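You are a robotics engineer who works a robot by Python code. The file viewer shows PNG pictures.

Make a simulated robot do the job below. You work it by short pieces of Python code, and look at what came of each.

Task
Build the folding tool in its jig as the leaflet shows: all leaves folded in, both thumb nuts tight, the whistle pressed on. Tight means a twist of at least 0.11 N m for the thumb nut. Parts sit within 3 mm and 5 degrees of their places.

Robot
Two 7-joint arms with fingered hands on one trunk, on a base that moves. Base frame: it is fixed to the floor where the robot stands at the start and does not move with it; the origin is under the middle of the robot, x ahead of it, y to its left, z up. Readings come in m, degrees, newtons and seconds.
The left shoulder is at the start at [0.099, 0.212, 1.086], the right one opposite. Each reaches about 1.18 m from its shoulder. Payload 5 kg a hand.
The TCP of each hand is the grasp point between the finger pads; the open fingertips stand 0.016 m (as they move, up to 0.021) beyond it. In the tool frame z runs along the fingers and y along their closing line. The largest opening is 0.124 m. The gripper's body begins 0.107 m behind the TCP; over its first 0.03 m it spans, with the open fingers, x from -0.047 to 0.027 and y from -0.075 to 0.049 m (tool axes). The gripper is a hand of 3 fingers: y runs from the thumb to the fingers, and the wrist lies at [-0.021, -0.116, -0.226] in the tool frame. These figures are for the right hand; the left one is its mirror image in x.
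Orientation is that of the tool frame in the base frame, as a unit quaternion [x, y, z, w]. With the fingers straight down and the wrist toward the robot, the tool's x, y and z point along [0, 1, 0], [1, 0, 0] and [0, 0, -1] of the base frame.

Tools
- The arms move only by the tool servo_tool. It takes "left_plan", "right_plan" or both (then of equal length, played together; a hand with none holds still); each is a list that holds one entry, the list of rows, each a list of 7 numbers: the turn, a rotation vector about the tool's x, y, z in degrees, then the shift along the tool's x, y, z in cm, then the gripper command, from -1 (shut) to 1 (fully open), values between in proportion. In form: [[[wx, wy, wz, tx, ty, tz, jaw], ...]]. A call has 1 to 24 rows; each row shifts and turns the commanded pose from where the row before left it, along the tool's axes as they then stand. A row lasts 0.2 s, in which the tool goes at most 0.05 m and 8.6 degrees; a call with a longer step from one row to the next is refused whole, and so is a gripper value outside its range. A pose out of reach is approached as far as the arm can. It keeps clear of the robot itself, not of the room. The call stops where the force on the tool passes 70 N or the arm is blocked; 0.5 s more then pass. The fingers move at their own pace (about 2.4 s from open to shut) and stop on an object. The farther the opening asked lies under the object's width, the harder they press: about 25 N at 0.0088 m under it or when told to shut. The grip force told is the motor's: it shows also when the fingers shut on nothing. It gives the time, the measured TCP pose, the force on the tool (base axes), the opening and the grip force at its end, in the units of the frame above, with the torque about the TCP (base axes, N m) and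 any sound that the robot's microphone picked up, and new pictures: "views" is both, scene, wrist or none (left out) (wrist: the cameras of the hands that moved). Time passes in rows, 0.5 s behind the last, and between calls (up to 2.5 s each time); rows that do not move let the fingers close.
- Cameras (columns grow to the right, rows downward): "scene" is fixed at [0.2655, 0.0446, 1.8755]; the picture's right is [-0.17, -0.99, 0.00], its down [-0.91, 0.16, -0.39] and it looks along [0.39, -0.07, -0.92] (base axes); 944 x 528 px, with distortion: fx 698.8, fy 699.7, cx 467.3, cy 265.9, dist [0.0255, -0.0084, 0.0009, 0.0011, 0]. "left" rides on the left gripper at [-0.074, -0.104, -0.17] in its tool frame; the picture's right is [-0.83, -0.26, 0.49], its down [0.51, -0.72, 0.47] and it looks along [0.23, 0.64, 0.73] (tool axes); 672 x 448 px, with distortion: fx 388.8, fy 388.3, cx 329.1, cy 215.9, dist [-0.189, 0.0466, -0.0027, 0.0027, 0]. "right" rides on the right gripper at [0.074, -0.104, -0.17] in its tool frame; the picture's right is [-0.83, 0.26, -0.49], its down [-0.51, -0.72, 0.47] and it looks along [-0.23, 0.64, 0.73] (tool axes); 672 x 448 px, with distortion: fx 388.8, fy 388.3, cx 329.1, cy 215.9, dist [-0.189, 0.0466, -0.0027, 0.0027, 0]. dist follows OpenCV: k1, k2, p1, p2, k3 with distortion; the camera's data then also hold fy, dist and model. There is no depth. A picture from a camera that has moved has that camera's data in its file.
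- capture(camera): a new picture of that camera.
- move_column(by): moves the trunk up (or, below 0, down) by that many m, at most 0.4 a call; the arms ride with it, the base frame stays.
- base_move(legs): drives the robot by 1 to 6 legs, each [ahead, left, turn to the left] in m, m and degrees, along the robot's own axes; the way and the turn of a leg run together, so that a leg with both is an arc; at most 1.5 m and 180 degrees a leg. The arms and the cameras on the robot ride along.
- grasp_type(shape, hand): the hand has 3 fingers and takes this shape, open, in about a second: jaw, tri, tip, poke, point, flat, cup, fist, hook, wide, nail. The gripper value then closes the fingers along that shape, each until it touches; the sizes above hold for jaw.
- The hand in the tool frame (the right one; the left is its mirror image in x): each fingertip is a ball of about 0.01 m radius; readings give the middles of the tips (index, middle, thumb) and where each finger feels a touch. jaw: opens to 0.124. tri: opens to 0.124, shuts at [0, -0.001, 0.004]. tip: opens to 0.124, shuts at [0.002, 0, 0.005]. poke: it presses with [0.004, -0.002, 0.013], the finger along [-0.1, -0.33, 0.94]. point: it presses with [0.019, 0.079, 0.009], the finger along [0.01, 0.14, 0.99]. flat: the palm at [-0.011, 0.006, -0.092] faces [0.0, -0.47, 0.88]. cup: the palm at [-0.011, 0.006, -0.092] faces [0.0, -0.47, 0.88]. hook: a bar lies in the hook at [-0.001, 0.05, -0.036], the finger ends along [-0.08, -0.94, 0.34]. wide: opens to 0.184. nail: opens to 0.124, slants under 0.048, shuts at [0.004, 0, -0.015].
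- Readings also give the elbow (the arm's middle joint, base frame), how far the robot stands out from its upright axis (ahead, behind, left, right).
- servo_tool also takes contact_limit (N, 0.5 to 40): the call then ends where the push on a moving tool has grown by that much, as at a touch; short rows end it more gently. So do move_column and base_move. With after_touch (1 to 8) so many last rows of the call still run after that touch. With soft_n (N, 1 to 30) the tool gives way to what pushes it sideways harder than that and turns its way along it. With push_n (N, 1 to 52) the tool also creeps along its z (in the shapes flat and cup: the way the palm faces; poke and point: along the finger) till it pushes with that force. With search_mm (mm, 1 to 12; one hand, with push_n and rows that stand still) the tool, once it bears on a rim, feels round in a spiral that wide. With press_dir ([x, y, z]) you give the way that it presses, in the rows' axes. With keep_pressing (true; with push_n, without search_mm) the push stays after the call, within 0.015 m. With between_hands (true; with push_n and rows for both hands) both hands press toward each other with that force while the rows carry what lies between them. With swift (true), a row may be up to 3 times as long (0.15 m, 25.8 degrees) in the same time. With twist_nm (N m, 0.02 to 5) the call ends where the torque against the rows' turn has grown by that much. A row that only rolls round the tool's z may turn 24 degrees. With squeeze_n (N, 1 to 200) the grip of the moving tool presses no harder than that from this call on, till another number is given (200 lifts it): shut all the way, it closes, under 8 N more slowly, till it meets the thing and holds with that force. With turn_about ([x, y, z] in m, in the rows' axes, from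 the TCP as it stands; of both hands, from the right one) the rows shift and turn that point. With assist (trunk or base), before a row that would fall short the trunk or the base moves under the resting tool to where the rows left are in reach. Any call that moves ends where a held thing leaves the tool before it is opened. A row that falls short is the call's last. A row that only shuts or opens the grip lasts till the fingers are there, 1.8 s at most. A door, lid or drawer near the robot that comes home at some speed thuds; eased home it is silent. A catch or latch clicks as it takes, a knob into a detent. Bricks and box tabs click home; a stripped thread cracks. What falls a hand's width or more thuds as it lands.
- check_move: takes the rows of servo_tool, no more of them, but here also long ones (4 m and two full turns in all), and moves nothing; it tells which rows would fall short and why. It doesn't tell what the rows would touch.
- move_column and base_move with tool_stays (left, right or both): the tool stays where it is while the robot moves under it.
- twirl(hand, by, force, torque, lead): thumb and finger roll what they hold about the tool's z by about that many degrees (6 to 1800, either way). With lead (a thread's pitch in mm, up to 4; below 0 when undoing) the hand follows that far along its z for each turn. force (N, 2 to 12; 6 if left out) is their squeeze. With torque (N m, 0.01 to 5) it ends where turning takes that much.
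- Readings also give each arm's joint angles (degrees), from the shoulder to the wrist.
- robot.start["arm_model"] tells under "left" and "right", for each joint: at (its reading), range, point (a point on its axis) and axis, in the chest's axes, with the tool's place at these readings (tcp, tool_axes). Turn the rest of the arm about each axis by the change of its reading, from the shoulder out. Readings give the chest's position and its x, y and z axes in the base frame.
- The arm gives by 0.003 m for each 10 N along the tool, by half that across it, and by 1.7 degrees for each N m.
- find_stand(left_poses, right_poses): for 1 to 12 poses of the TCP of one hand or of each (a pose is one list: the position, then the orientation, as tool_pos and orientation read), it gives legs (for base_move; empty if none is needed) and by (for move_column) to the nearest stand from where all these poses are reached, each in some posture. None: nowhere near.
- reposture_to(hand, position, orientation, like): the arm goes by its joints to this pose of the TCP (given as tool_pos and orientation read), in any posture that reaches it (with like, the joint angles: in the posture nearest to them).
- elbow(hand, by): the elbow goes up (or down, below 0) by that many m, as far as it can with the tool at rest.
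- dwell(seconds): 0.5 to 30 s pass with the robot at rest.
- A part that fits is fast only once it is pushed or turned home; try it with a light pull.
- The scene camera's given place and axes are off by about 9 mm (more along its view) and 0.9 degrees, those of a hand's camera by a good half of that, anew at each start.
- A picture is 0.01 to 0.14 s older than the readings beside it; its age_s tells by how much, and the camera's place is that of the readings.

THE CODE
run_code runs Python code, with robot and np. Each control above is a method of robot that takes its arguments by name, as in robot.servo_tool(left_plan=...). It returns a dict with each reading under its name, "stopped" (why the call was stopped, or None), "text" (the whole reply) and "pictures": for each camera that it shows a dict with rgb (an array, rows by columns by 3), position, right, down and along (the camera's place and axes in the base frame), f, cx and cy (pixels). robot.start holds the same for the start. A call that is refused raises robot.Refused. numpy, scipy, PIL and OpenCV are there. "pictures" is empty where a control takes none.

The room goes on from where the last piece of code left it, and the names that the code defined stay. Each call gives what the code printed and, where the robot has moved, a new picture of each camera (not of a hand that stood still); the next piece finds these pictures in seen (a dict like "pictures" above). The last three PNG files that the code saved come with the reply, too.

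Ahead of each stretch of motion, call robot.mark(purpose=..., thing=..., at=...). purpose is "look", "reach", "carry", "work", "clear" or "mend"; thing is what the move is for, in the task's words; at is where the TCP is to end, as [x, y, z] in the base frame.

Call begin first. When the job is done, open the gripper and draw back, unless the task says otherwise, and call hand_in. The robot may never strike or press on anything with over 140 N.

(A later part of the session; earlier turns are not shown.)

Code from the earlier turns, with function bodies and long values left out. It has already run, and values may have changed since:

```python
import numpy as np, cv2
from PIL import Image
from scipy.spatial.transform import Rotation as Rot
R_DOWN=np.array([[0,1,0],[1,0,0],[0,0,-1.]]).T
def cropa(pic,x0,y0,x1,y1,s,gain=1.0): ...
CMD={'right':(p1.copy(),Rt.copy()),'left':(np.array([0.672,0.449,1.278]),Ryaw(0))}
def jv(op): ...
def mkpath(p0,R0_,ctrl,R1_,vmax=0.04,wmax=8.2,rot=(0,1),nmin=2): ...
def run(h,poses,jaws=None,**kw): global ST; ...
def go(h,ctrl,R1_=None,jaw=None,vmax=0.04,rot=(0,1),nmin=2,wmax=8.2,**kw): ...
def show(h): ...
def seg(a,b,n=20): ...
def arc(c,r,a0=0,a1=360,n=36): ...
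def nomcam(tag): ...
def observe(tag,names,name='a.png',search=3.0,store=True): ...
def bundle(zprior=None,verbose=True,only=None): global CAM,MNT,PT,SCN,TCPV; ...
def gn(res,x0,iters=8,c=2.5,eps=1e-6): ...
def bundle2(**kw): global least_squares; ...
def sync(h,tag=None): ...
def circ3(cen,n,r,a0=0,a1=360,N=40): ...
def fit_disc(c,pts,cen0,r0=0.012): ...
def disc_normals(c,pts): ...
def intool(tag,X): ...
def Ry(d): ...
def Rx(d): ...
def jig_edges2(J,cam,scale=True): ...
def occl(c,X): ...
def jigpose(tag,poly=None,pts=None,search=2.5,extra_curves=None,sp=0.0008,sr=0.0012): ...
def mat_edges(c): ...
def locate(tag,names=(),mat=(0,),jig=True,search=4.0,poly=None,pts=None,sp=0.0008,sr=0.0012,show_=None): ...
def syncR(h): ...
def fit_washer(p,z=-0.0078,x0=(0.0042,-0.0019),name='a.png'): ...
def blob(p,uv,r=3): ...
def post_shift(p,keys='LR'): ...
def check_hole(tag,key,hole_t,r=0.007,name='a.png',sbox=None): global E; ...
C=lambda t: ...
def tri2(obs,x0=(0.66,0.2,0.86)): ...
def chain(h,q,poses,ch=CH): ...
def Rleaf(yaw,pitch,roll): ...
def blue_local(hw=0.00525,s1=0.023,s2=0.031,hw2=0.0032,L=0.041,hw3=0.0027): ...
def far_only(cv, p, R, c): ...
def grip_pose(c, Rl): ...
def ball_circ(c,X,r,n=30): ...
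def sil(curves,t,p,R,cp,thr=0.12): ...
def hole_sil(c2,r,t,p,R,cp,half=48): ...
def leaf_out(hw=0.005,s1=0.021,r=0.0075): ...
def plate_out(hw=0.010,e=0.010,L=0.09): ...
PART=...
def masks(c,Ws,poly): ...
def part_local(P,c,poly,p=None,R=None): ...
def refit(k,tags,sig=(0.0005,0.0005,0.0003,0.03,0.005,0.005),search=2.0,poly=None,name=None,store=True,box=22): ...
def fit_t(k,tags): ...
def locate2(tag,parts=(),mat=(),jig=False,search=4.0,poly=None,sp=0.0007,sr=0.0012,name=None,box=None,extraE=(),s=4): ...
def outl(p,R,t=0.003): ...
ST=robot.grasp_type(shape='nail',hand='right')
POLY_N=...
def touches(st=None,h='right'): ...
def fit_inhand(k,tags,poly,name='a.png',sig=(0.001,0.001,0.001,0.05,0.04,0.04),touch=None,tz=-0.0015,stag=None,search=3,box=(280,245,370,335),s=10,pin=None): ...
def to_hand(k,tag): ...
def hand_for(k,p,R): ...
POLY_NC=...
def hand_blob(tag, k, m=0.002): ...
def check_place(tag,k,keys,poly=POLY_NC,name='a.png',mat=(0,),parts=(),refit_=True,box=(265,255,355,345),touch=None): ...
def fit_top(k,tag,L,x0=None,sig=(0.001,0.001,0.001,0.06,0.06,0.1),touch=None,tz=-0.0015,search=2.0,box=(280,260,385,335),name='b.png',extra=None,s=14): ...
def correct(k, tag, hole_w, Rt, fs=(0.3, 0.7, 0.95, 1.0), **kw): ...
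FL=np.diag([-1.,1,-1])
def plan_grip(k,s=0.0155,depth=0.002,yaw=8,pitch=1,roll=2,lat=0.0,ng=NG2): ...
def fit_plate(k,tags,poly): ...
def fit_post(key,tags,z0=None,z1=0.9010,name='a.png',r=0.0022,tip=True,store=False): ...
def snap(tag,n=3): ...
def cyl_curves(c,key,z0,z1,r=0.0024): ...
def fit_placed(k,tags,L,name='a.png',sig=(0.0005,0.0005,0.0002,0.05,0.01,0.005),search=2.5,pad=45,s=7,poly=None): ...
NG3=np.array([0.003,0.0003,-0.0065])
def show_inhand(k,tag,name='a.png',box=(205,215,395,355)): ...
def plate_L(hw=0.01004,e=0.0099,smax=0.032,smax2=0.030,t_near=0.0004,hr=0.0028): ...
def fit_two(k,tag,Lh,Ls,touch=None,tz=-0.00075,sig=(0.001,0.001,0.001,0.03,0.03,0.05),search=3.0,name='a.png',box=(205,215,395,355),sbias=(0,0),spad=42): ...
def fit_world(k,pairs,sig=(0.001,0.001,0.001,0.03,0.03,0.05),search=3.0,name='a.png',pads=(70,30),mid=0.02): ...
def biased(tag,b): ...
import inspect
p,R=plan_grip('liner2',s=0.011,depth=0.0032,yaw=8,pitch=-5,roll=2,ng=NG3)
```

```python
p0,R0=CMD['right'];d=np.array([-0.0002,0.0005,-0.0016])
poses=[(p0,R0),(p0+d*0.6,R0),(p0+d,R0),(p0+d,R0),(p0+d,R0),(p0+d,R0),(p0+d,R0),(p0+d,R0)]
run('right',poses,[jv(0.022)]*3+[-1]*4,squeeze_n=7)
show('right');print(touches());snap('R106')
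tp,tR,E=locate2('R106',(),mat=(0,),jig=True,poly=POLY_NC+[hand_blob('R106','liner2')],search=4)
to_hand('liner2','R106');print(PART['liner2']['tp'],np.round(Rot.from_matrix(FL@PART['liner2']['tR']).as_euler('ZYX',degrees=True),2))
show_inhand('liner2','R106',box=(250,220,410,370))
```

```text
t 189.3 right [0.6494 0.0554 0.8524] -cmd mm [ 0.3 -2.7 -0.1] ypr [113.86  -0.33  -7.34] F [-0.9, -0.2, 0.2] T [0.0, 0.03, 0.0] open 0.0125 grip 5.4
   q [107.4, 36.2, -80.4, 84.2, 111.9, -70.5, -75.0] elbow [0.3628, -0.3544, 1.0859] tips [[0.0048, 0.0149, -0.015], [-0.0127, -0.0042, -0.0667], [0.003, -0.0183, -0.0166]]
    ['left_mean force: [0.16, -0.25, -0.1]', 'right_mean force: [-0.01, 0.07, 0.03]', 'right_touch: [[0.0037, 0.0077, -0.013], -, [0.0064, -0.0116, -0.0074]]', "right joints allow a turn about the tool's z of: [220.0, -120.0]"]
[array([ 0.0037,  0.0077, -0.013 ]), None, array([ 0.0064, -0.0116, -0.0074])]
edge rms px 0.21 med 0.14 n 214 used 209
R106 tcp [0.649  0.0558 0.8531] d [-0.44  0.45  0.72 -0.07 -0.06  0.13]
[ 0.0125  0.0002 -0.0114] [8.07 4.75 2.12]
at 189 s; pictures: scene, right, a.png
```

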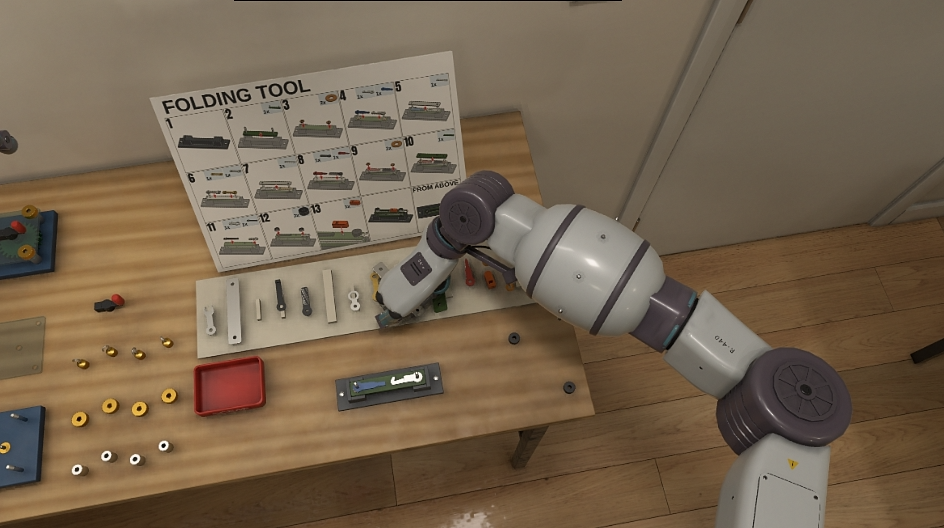

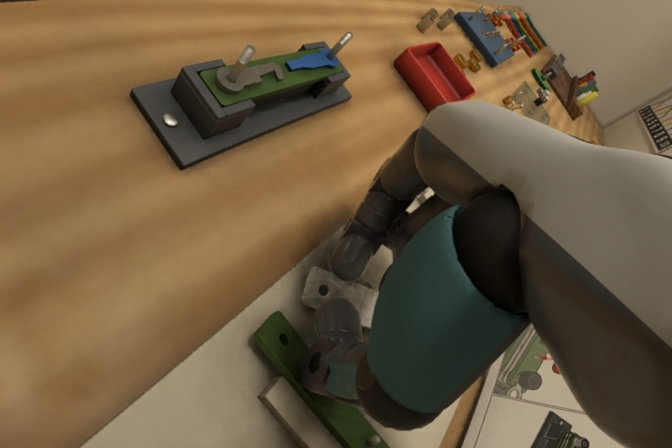

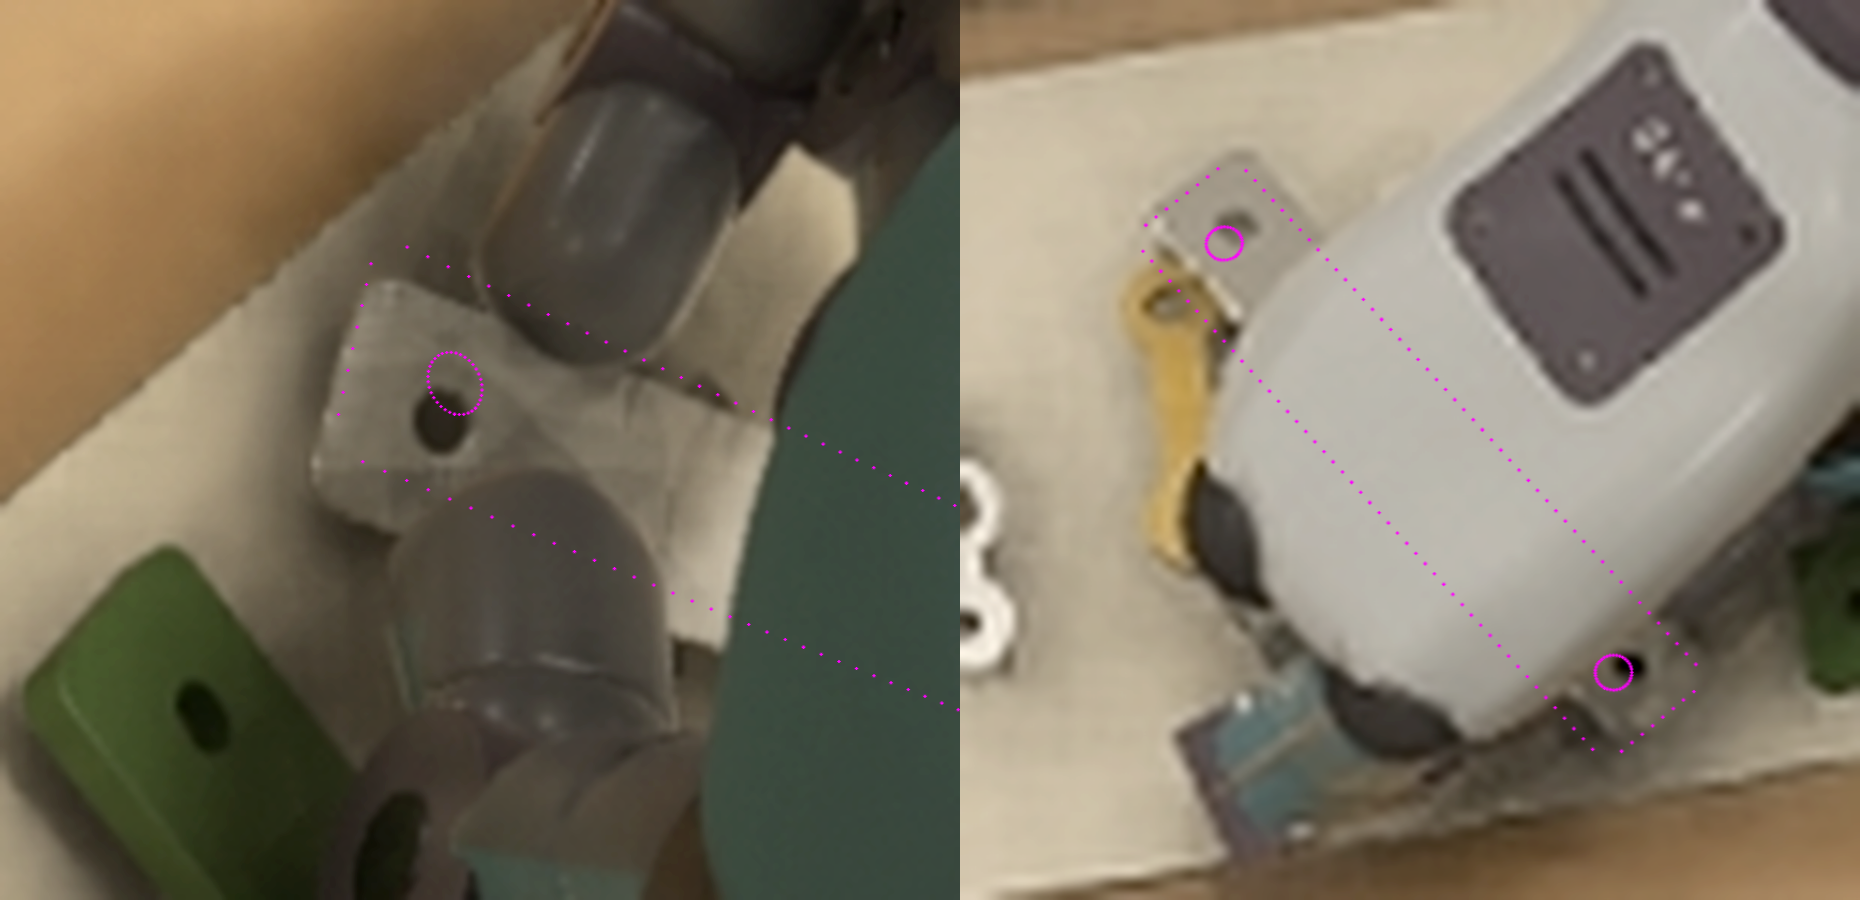

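```python
i1=cropa(CAM['R105'],200,280,440,448,4,1.5);i2=cropa(CAM['R106'],200,280,440,448,4,1.5)
Image.fromarray(np.hstack([i1,i2])).save('a.png')
i1=cropa(CAM['SR105'],400,230,520,330,8,1.5);i2=cropa(CAM['SR106'],400,230,520,330,8,1.5)
Image.fromarray(np.hstack([i1,i2])).save('b.png')
```

```text
at 189 s; pictures: a.png, b.png
```

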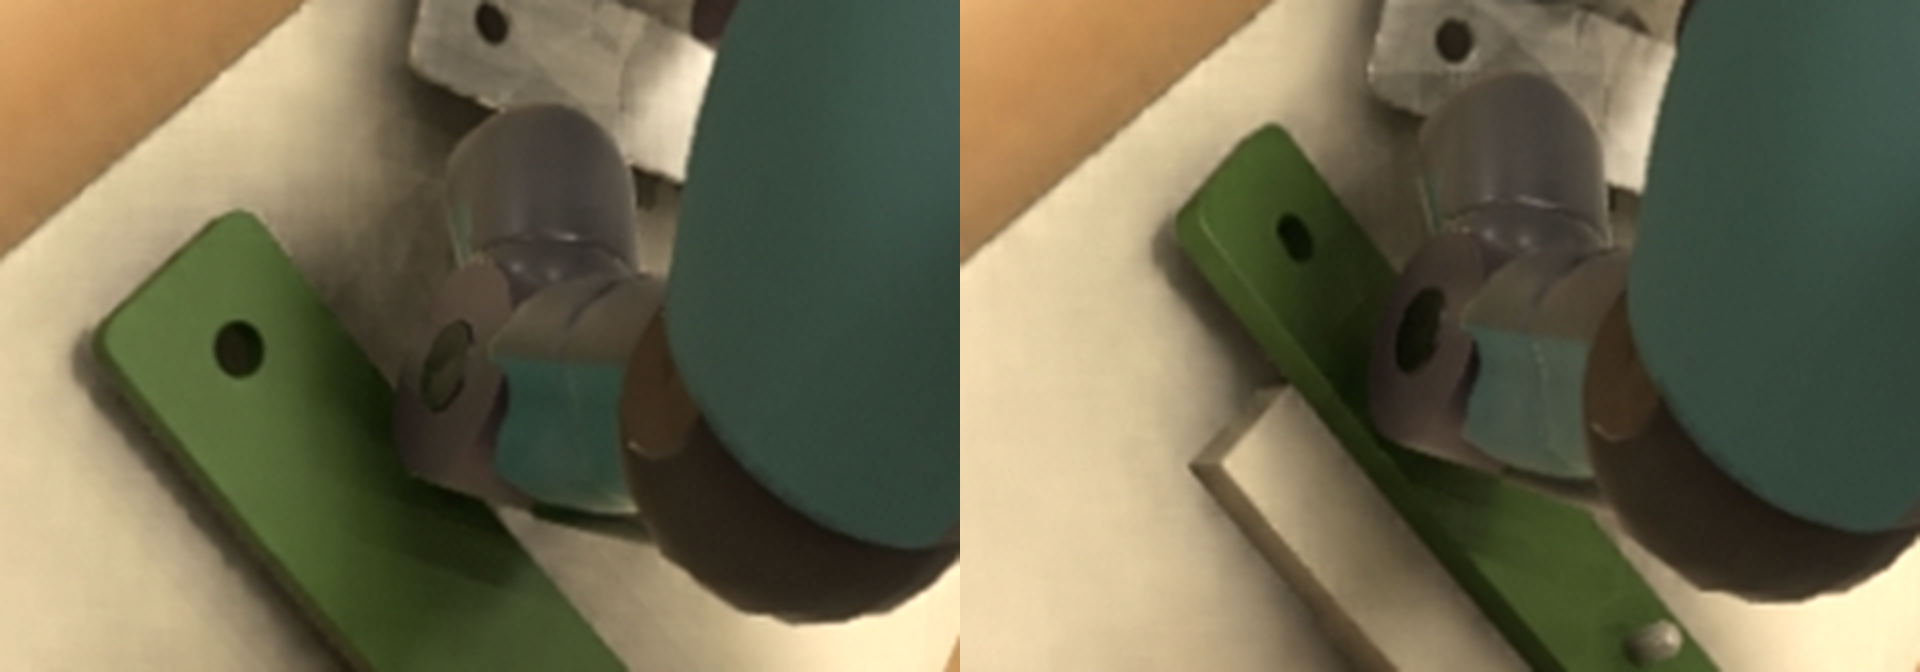

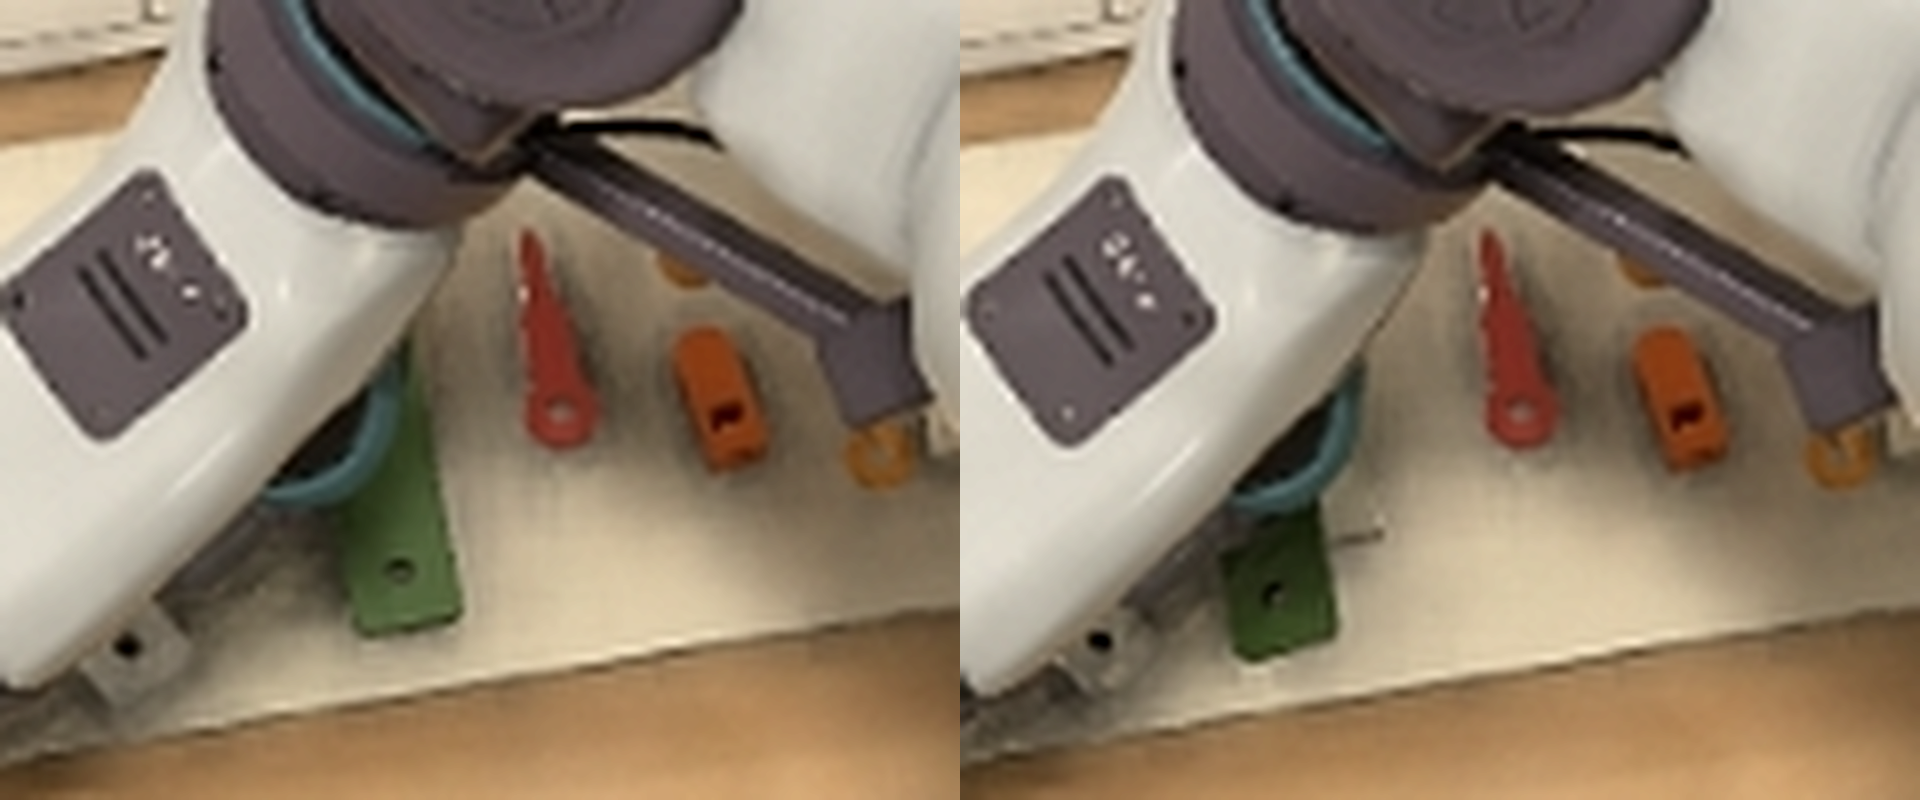

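```python
P=PART['liner2'];sv=(P['tp'].copy(),P['tR'].copy())
P['tp']=np.array([0.0135,-0.0010,-0.0108]);P['tR']=FL@Rleaf(*np.radians([8,-1.5,16]))
hw=0.01004
Lh=[seg([0.034,hw,0],[0.022,hw,0],10),seg([0.002,hw,0],[-0.007,hw,0],8),seg([-0.0099,hw-0.003,0],[-0.0099,-hw+0.003,0],10),seg([-0.007,-hw,-0.0004],[-0.002,-hw,-0.0004],6),seg([0.025,-hw,-0.0004],[0.029,-hw,-0.0004],5),arc([0,0,0],0.0028,n=20)]
Ls=[arc([0.09,0,-0.0007],0.0026,n=16),seg([0.1,-0.007,0],[0.1,0.007,0],8),seg([0.082,-hw,0],[0.097,-hw,0],8),arc([0,0,-0.0007],0.0026,n=16)]
fit_two('liner2','R106',Lh,Ls,touch=[touches()[0],touches()[2]],sbias=(-0.04,0.18),box=(250,220,410,370),sig=(0.002,0.002,0.002,0.05,0.05,0.1))
tp,tR=TCPV['R106'];print(tp+tR@P['tp'],np.round(Rot.from_matrix(tR@P['tR']).as_euler('ZYX',degrees=True),2))
```

```text
edge rms px 0.20 med 0.14 n 107 used 105
liner2 hole in tool [ 0.0124 -0.0032 -0.0105] ypr [ 8.57  0.78 14.66]
  touches in part [array([10.2,  9.9,  0.1]), array([ 4.7, -9.7, -0.7])]
[0.6378 0.0473 0.862 ] [32.58 -6.54 13.79]
at 189 s; pictures: a.png
```

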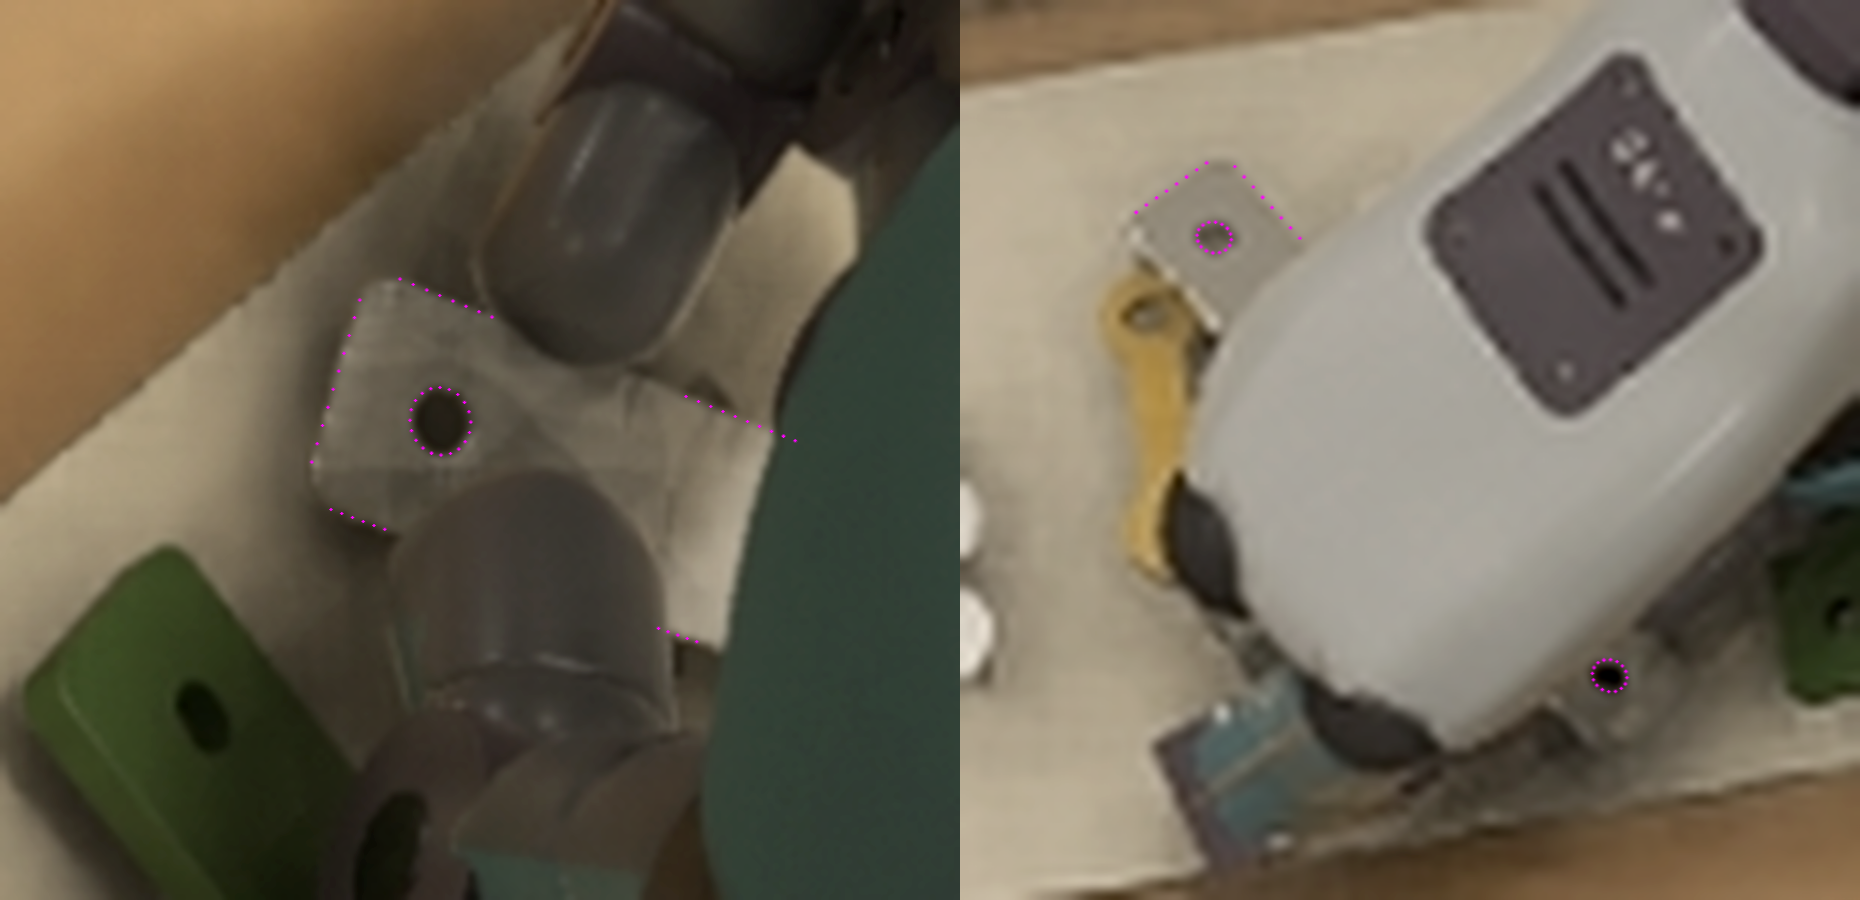

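```python
P['p']=np.array([0.6378,0.0473,0.8648]);P['R']=Rleaf(np.radians(32.6),0,0)
p,R=plan_grip('liner2',s=0.011,depth=0.0025,yaw=8.5,pitch=-6,roll=4.5,ng=NG3+[0,-0.0018,0])
print(p,np.round(Rot.from_matrix(R@R_DOWN.T).as_euler('ZYX',degrees=True),2),P['tp'])
CMD['right']=tuple(x.copy() for x in TCPV['R106'])
p0,R0=CMD['right'];print(np.round((p-p0)*1000,2))
pt=p0+(p-p0)*[0.8,0.8,1.0]
poses=mkpath(p0,R0,[pt],R,vmax=0.001,nmin=4);poses=[poses[0]]+poses+[poses[-1]]
run('right',poses,jv(0.0175))
show('right');print(touches());snap('R107')
tp,tR,E=locate2('R107',(),mat=(0,),jig=True,poly=POLY_NC+[hand_blob('R107','liner2')],search=4)
to_hand('liner2','R107')
fit_two('liner2','R107',Lh,Ls,sbias=(-0.04,0.18),box=(250,220,410,370),sig=(0.002,0.002,0.002,0.05,0.05,0.1))
print(tp+tR@P['tp'],np.round(Rot.from_matrix(tR@P['tR']).as_euler('ZYX',degrees=True),2))
```

```text
[0.65   0.0558 0.8561] [114.13   3.57  -6.6 ] [ 0.0135 -0.0033 -0.0101]
[ 1.05 -0.08  2.98]
t 191.8 right [0.6501 0.0572 0.8542] -cmd mm [ 0.3  1.4 -1.9] ypr [114.12   3.22  -6.82] F [-0.9, 0.2, -0.1] T [0.01, -0.02, 0.01] open 0.0179 grip 0.1
   q [108.8, 35.4, -81.8, 84.8, 109.3, -71.4, -72.8] elbow [0.3673, -0.3456, 1.0957] tips [[0.0052, 0.0189, -0.0147], [-0.0132, -0.0047, -0.0581], [0.0028, -0.0192, -0.0163]]
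    ["right joints allow a turn about the tool's z of: [210.0, -120.0]"]
[None, None, None]
edge rms px 0.21 med 0.14 n 213 used 209
R107 tcp [0.6491 0.0573 0.8549] d [-0.97  0.13  0.67 -0.07 -0.07  0.24]
edge rms px 0.27 med 0.19 n 107 used 105
liner2 hole in tool [ 0.0134 -0.0032 -0.0099] ypr [6.34 3.9  9.72]
[0.6371 0.0488 0.8633] [30.84 -2.55  5.66]
at 192 s; pictures: scene, right, a.png
```

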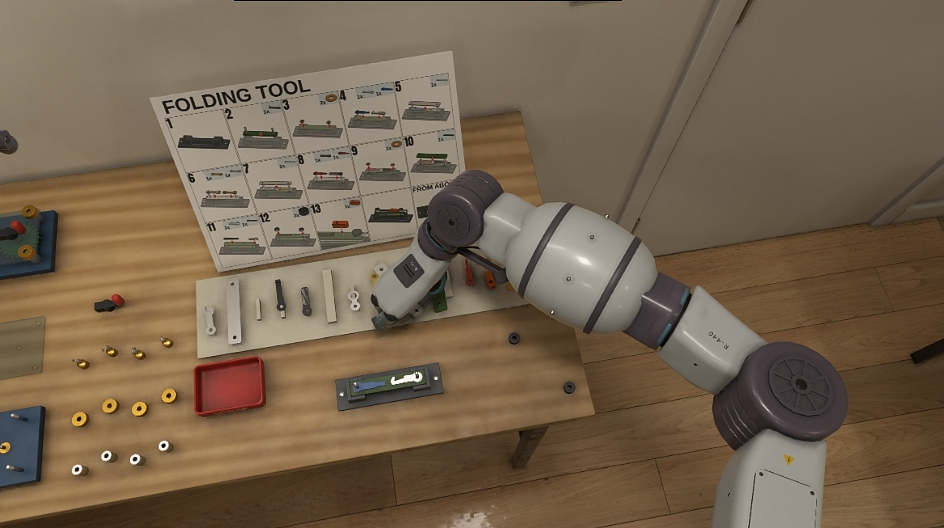

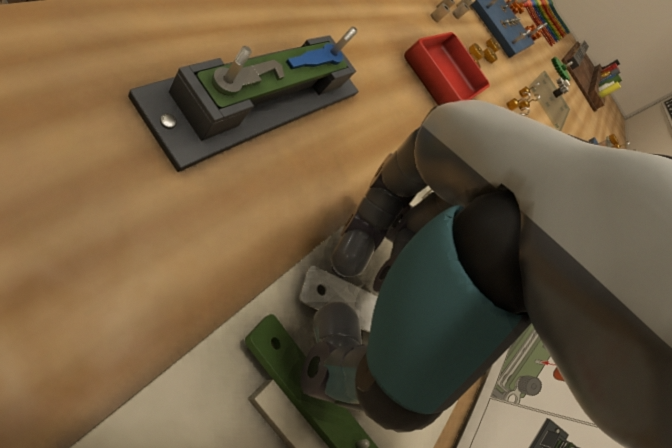

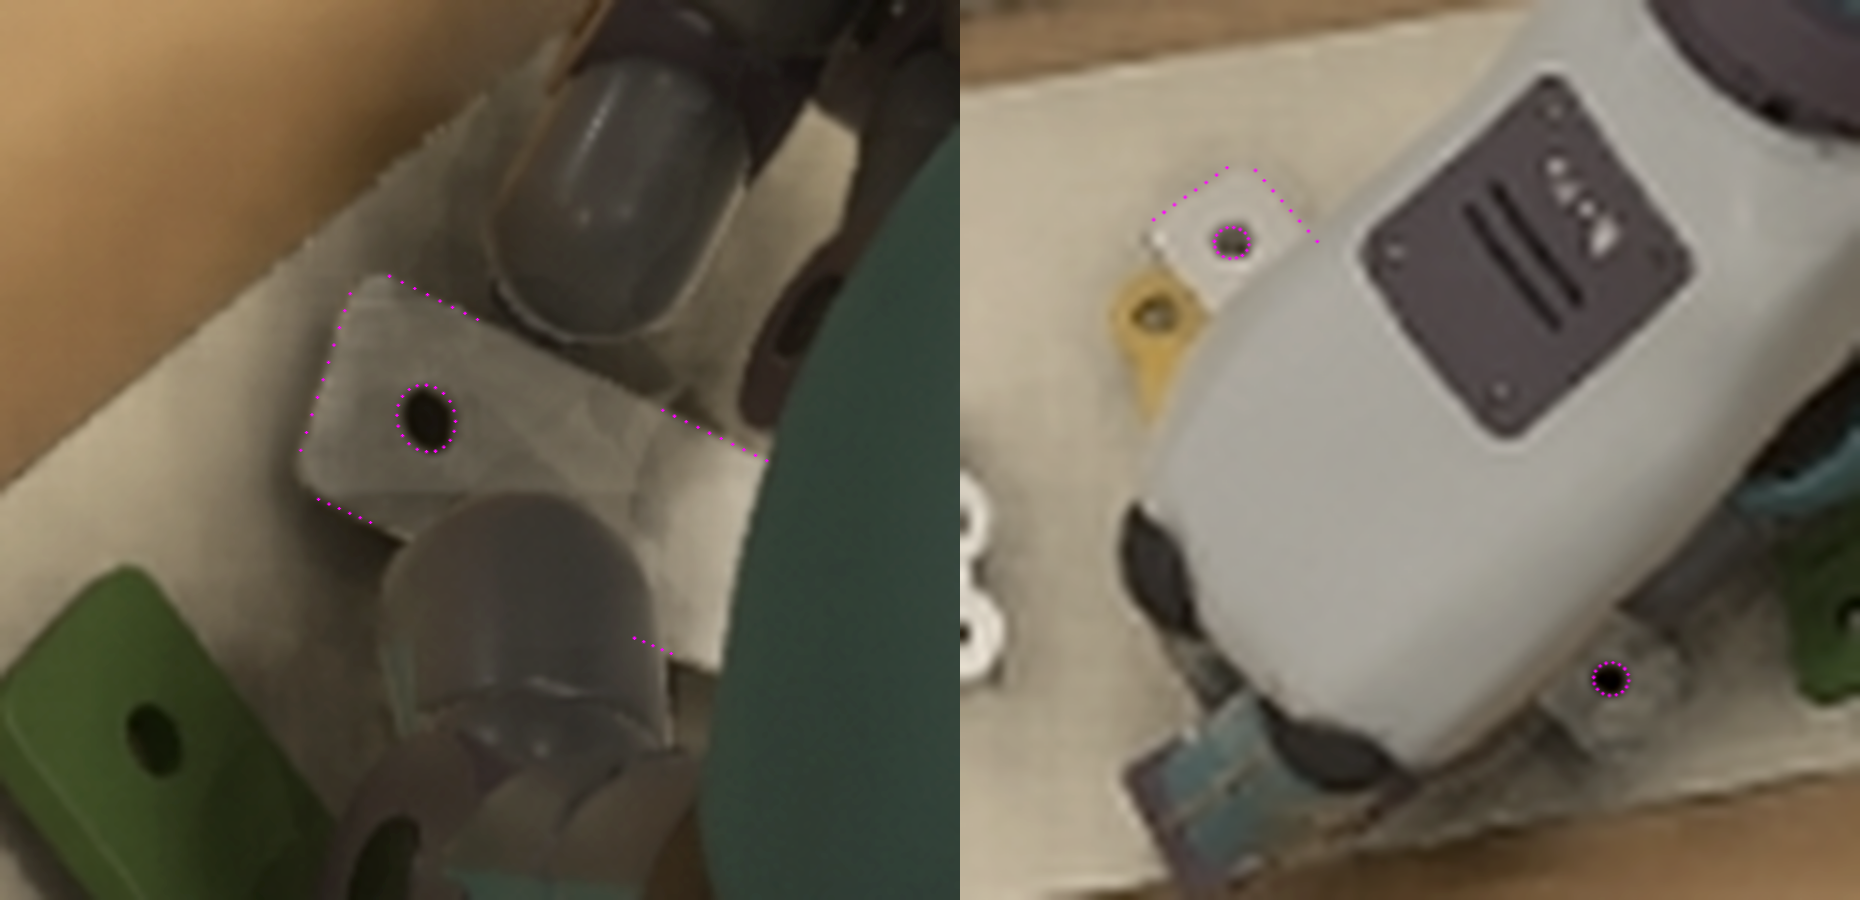

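```python
p0,R0=CMD['right'];d=np.array([0,0,0.0011])
poses=[(p0,R0),(p0+d*0.7,R0),(p0+d,R0),(p0+d,R0),(p0+d,R0),(p0+d,R0),(p0+d,R0)]
run('right',poses,[jv(0.0175)]*2+[-1]*4,squeeze_n=7)
show('right');print(touches());snap('R108')
tp,tR,E=locate2('R108',(),mat=(0,),jig=True,poly=POLY_NC+[hand_blob('R108','liner2')],search=4)
T=touches()
fit_two('liner2','R108',Lh,Ls,sbias=(-0.04,0.18),box=(250,220,410,370),sig=(0.002,0.002,0.002,0.05,0.05,0.1))
print(tp+tR@P['tp'],np.round(Rot.from_matrix(tR@P['tR']).as_euler('ZYX',degrees=True),2),[np.round(P['tR'].T@(t-P['tp'])*1000,1) for t in T if t is not None])
```

```text
t 193.7 right [0.6491 0.0563 0.8553] -cmd mm [-0.7  0.5 -1.9] ypr [114.24   3.09  -6.73] F [0.9, -0.3, 0.9] T [-0.01, 0.02, -0.01] open 0.0136 grip 6.6
   q [108.9, 35.4, -81.7, 84.8, 109.3, -71.5, -72.8] elbow [0.3673, -0.3456, 1.0957] tips [[0.0064, 0.0158, -0.0152], [-0.0129, -0.0046, -0.0671], [0.0035, -0.0176, -0.0164]]
    ['left_mean force: [-0.01, 0.02, -0.05]', 'right_mean force: [0.27, -0.23, 0.7]', 'right_touch: [[0.005, 0.0093, -0.0094], -, [0.0024, -0.0107, -0.0079]]', "right joints allow a turn about the tool's z of: [210.0, -120.0]"]
[array([ 0.005 ,  0.0093, -0.0094]), None, array([ 0.0024, -0.0107, -0.0079])]
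edge rms px 0.21 med 0.13 n 212 used 209
R108 tcp [0.6491 0.0574 0.8562] d [ 0.04  1.08  0.91 -0.13 -0.08  0.13]
edge rms px 0.25 med 0.18 n 107 used 103
liner2 hole in tool [ 0.0141 -0.0012 -0.0085] ypr [6.61 3.17 7.18]
[0.6359 0.0504 0.863 ] [31.17 -3.16  3.17] [array([10.2,  9.5,  0.3]), array([ 10.5, -10.7,   1.4])]
at 194 s; pictures: scene, right, a.png
```

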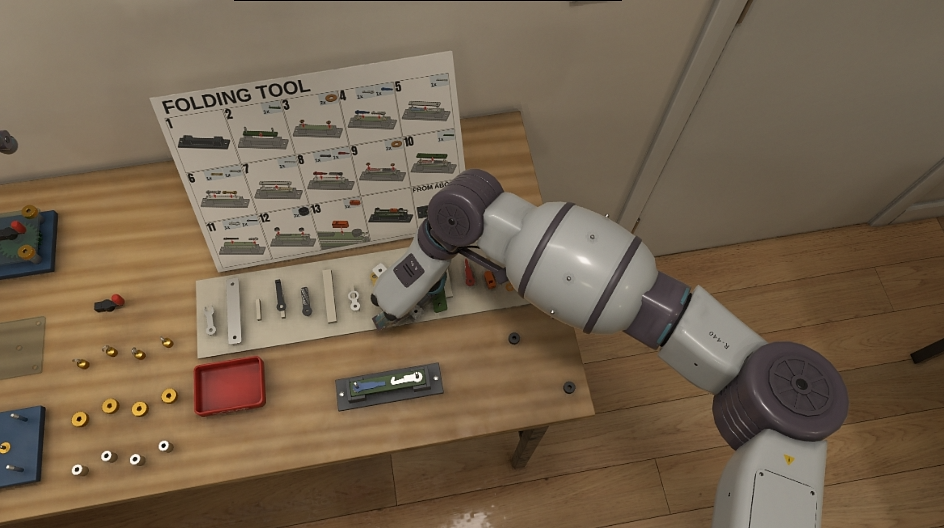

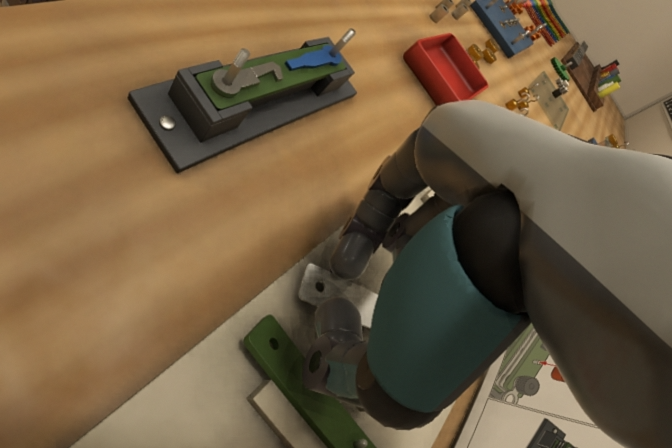

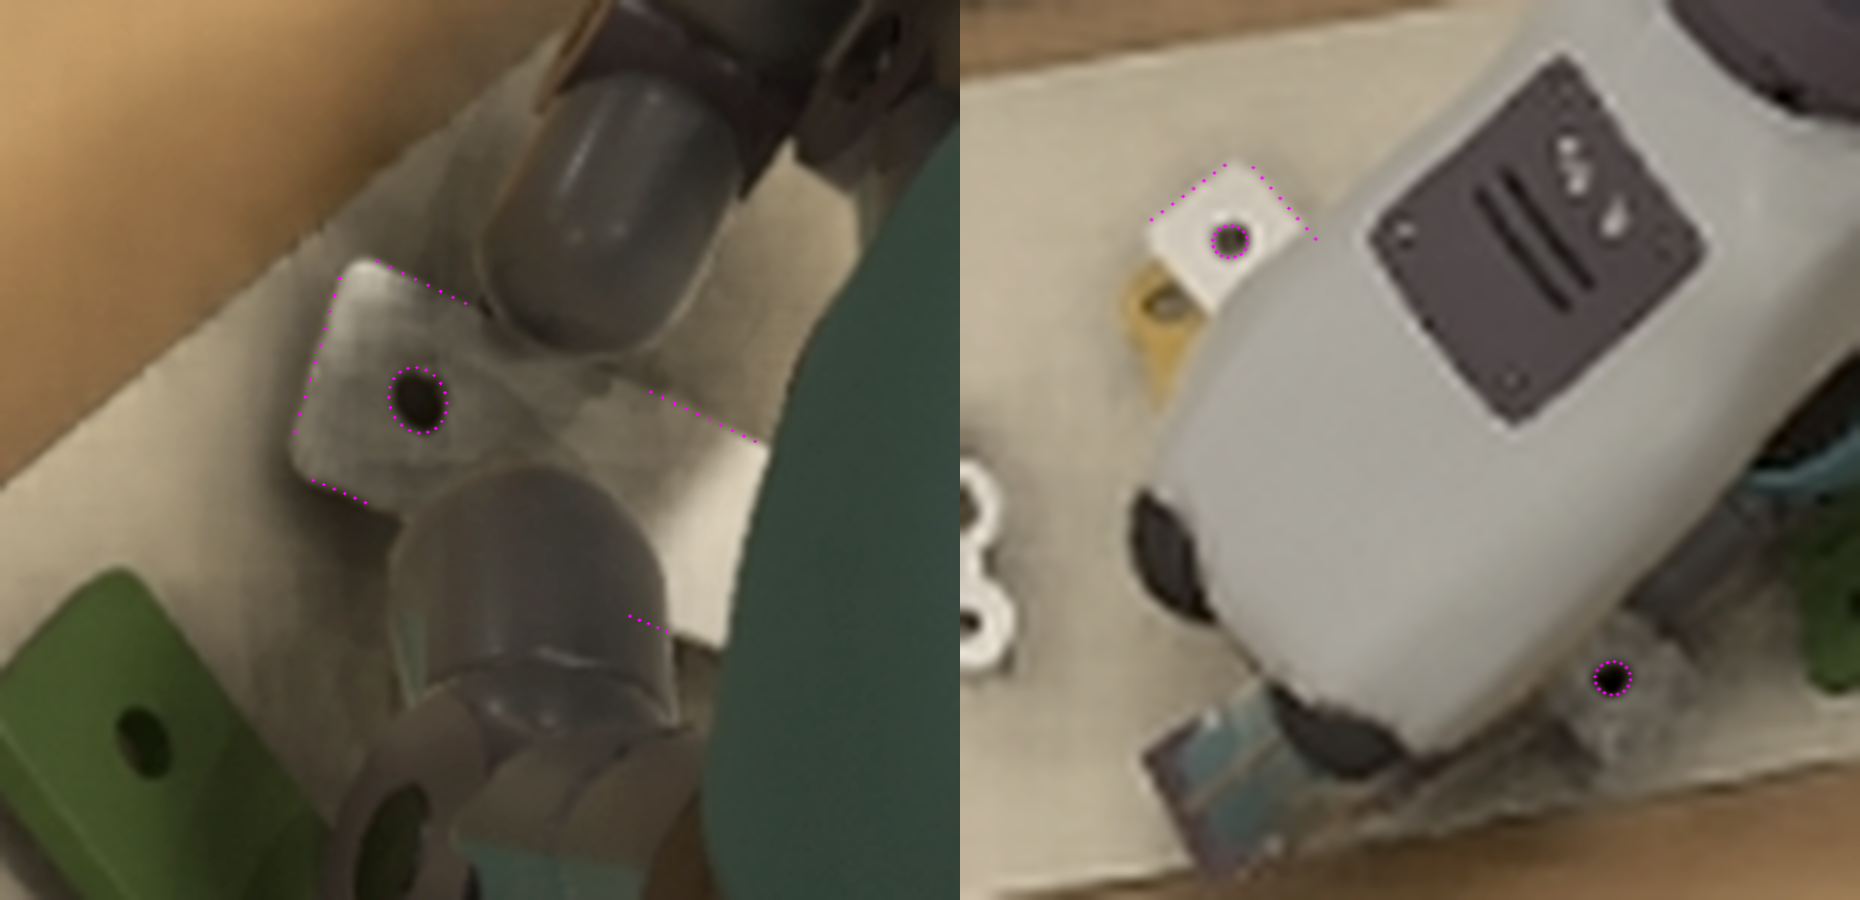

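```python
p0,R0=CMD['right'];c=np.array([0.004,-0.0003,-0.0085]);cw=p0+R0@c
Rtest=R0@Rx(5.5);print('index z change',(Rtest@[0,0.01,0]-R0@[0,0.01,0])[2])
sg=1 if (Rtest@[0,0.01,0]-R0@[0,0.01,0])[2]<0 else -1
poses=[(p0,R0),(p0,R0)]
for f in (0.25,0.6,0.9,1,1):
    Rf=R0@Rx(sg*5.5*f);poses.append((cw+[0,0,-0.0003*f]-Rf@c,Rf))
run('right',poses,jv(0.018))
show('right');print(touches());snap('R109')
tp,tR,E=locate2('R109',(),mat=(0,),jig=True,poly=POLY_NC+[hand_blob('R109','liner2')],search=4)
P['p']=np.array([0.6359,0.0504,0.863]);P['R']=Rleaf(*np.radians([31.2,3,3]));to_hand('liner2','R109')
Lh=Lh[:4]+[seg([0.027,-hw,-0.0004],[0.031,-hw,-0.0004],5)]+Lh[5:]
fit_two('liner2','R109',Lh,Ls,sbias=(-0.04,0.18),box=(250,220,410,370),sig=(0.002,0.002,0.002,0.05,0.05,0.1))
print(tp+tR@P['tp'],np.round(Rot.from_matrix(tR@P['tR']).as_euler('ZYX',degrees=True),2))
print('edges',[np.round((P['tp']+P['tR']@[0.011,l,0])*1000,1) for l in (0.01,-0.01)])
```

```text
index z change -0.0009474052582569197
t 195.8 right [0.65   0.0558 0.8546] -cmd mm [-0.1  0.8 -2.4] ypr [113.73   8.81  -6.73] F [-0.1, 0.9, 0.9] T [-0.01, 0.01, -0.02] open 0.0181 grip 0.0
   q [110.8, 34.6, -83.9, 86.5, 104.5, -71.8, -68.7] elbow [0.3746, -0.343, 1.1071] tips [[0.005, 0.0193, -0.0137], [-0.013, -0.0049, -0.0572], [0.002, -0.0205, -0.0165]]
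    ['right_touch: [[0.0095, 0.0243, -0.0055], -, -]', "right joints allow a turn about the tool's z of: [210.0, -120.0]"]
[array([ 0.0095,  0.0243, -0.0055]), None, None]
edge rms px 0.20 med 0.13 n 213 used 210
R109 tcp [0.6499 0.0567 0.8555] d [-0.07  0.89  0.85 -0.13 -0.07  0.12]
edge rms px 0.24 med 0.17 n 107 used 105
liner2 hole in tool [ 0.0143 -0.0023 -0.0095] ypr [ 7.48  2.88 14.03]
[0.6363 0.0495 0.8635] [31.83 -2.59  4.26]
edges [array([  4.6,   8.8, -11.4]), array([  2.3, -10.5,  -6.5])]
at 196 s; pictures: scene, right, a.png
```

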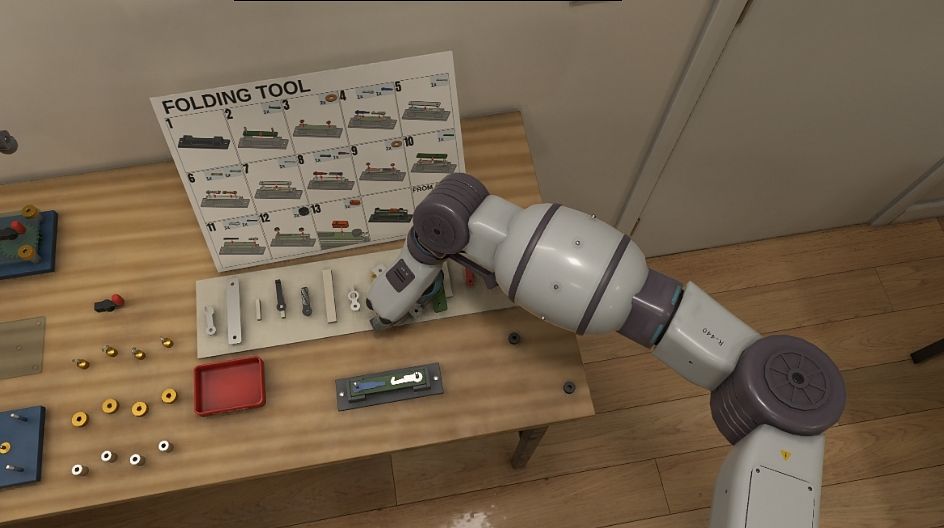

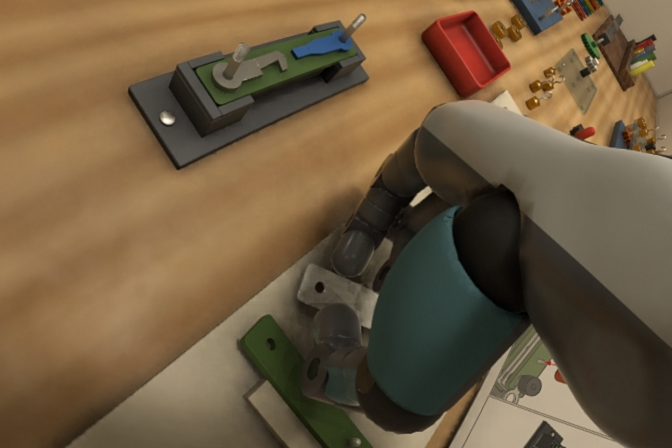

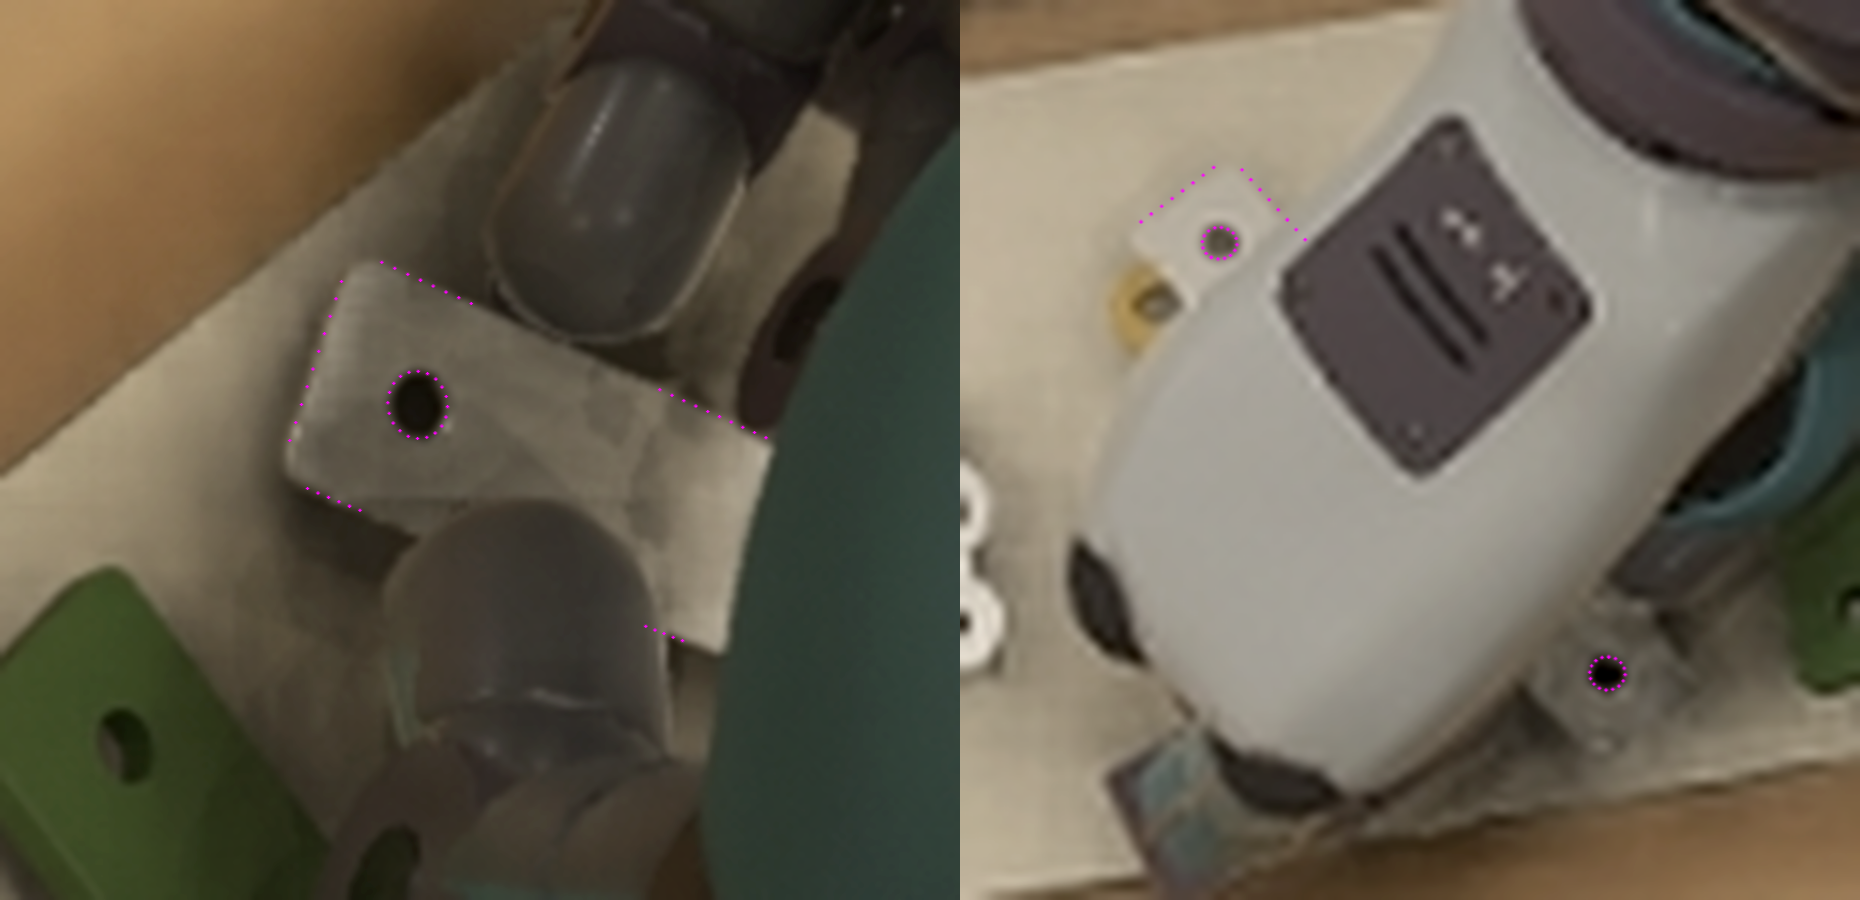

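```python
p0,R0=CMD['right'];d=np.array([0,0,0.0004])
poses=[(p0,R0),(p0+d,R0),(p0+d,R0),(p0+d,R0),(p0+d,R0),(p0+d,R0)]
run('right',poses,[jv(0.018)]+[-1]*4,squeeze_n=7)
def rep_liner(tag,k='liner2',mat=(0,),sb=(-0.04,0.18),LH=None,LS=None,sig=(0.002,0.002,0.002,0.05,0.05,0.1),s=0.011,box=(250,220,410,370),search=3.0):
    P=PART[k];T=touches();snap(tag)
    tp,tR,E=locate2(tag,(),mat=mat,jig=True,poly=POLY_NC+[hand_blob(tag,k)],search=4)
    fit_two(k,tag,LH or Lh,Ls if LS is None else LS,sbias=sb,box=box,sig=sig,search=search)
    print('world',tp+tR@P['tp'],np.round(Rot.from_matrix(tR@P['tR']).as_euler('ZYX',degrees=True),2),'touch',T)
    print('edges',[np.round((P['tp']+P['tR']@[s,l,0])*1000,1) for l in (0.01,-0.01)])
show('right');rep_liner('R110')
```

```text
t 197.4 right [0.6508 0.0554 0.8553] -cmd mm [ 0.7  0.4 -2.1] ypr [113.73   8.81  -6.73] F [1.2, 0.1, 1.0] T [0.0, 0.01, -0.02] open 0.0119 grip 6.9
   q [110.8, 34.6, -83.8, 86.5, 104.5, -71.9, -68.7] elbow [0.376, -0.3435, 1.1073] tips [[0.0062, 0.0145, -0.015], [-0.0114, -0.0052, -0.0669], [0.0028, -0.0181, -0.0157]]
    ['left_mean force: [-0.1, 0.22, 0.17]', 'right_mean force: [0.01, -0.23, 0.75]', 'right_touch: [[0.0051, 0.0072, -0.0091], -, [0.0028, -0.0114, -0.0061]]', "right joints allow a turn about the tool's z of: [210.0, -120.0]"]
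edge rms px 0.19 med 0.14 n 213 used 210
R110 tcp [0.6499 0.0566 0.857 ] d [-0.94  1.15  1.69 -0.12 -0.06  0.13]
edge rms px 0.23 med 0.17 n 107 used 104
liner2 hole in tool [ 0.0143 -0.0023 -0.0077] ypr [ 6.04  2.88 11.46]
world [0.6366 0.0492 0.8633] [30.42 -2.83  1.85] touch [array([ 0.0051,  0.0072, -0.0091]), None, array([ 0.0028, -0.0114, -0.0061])]
edges [array([ 4.3,  8.6, -9.2]), array([  2.5, -10.9,  -5.2])]
at 197 s; pictures: scene, right, a.png
```

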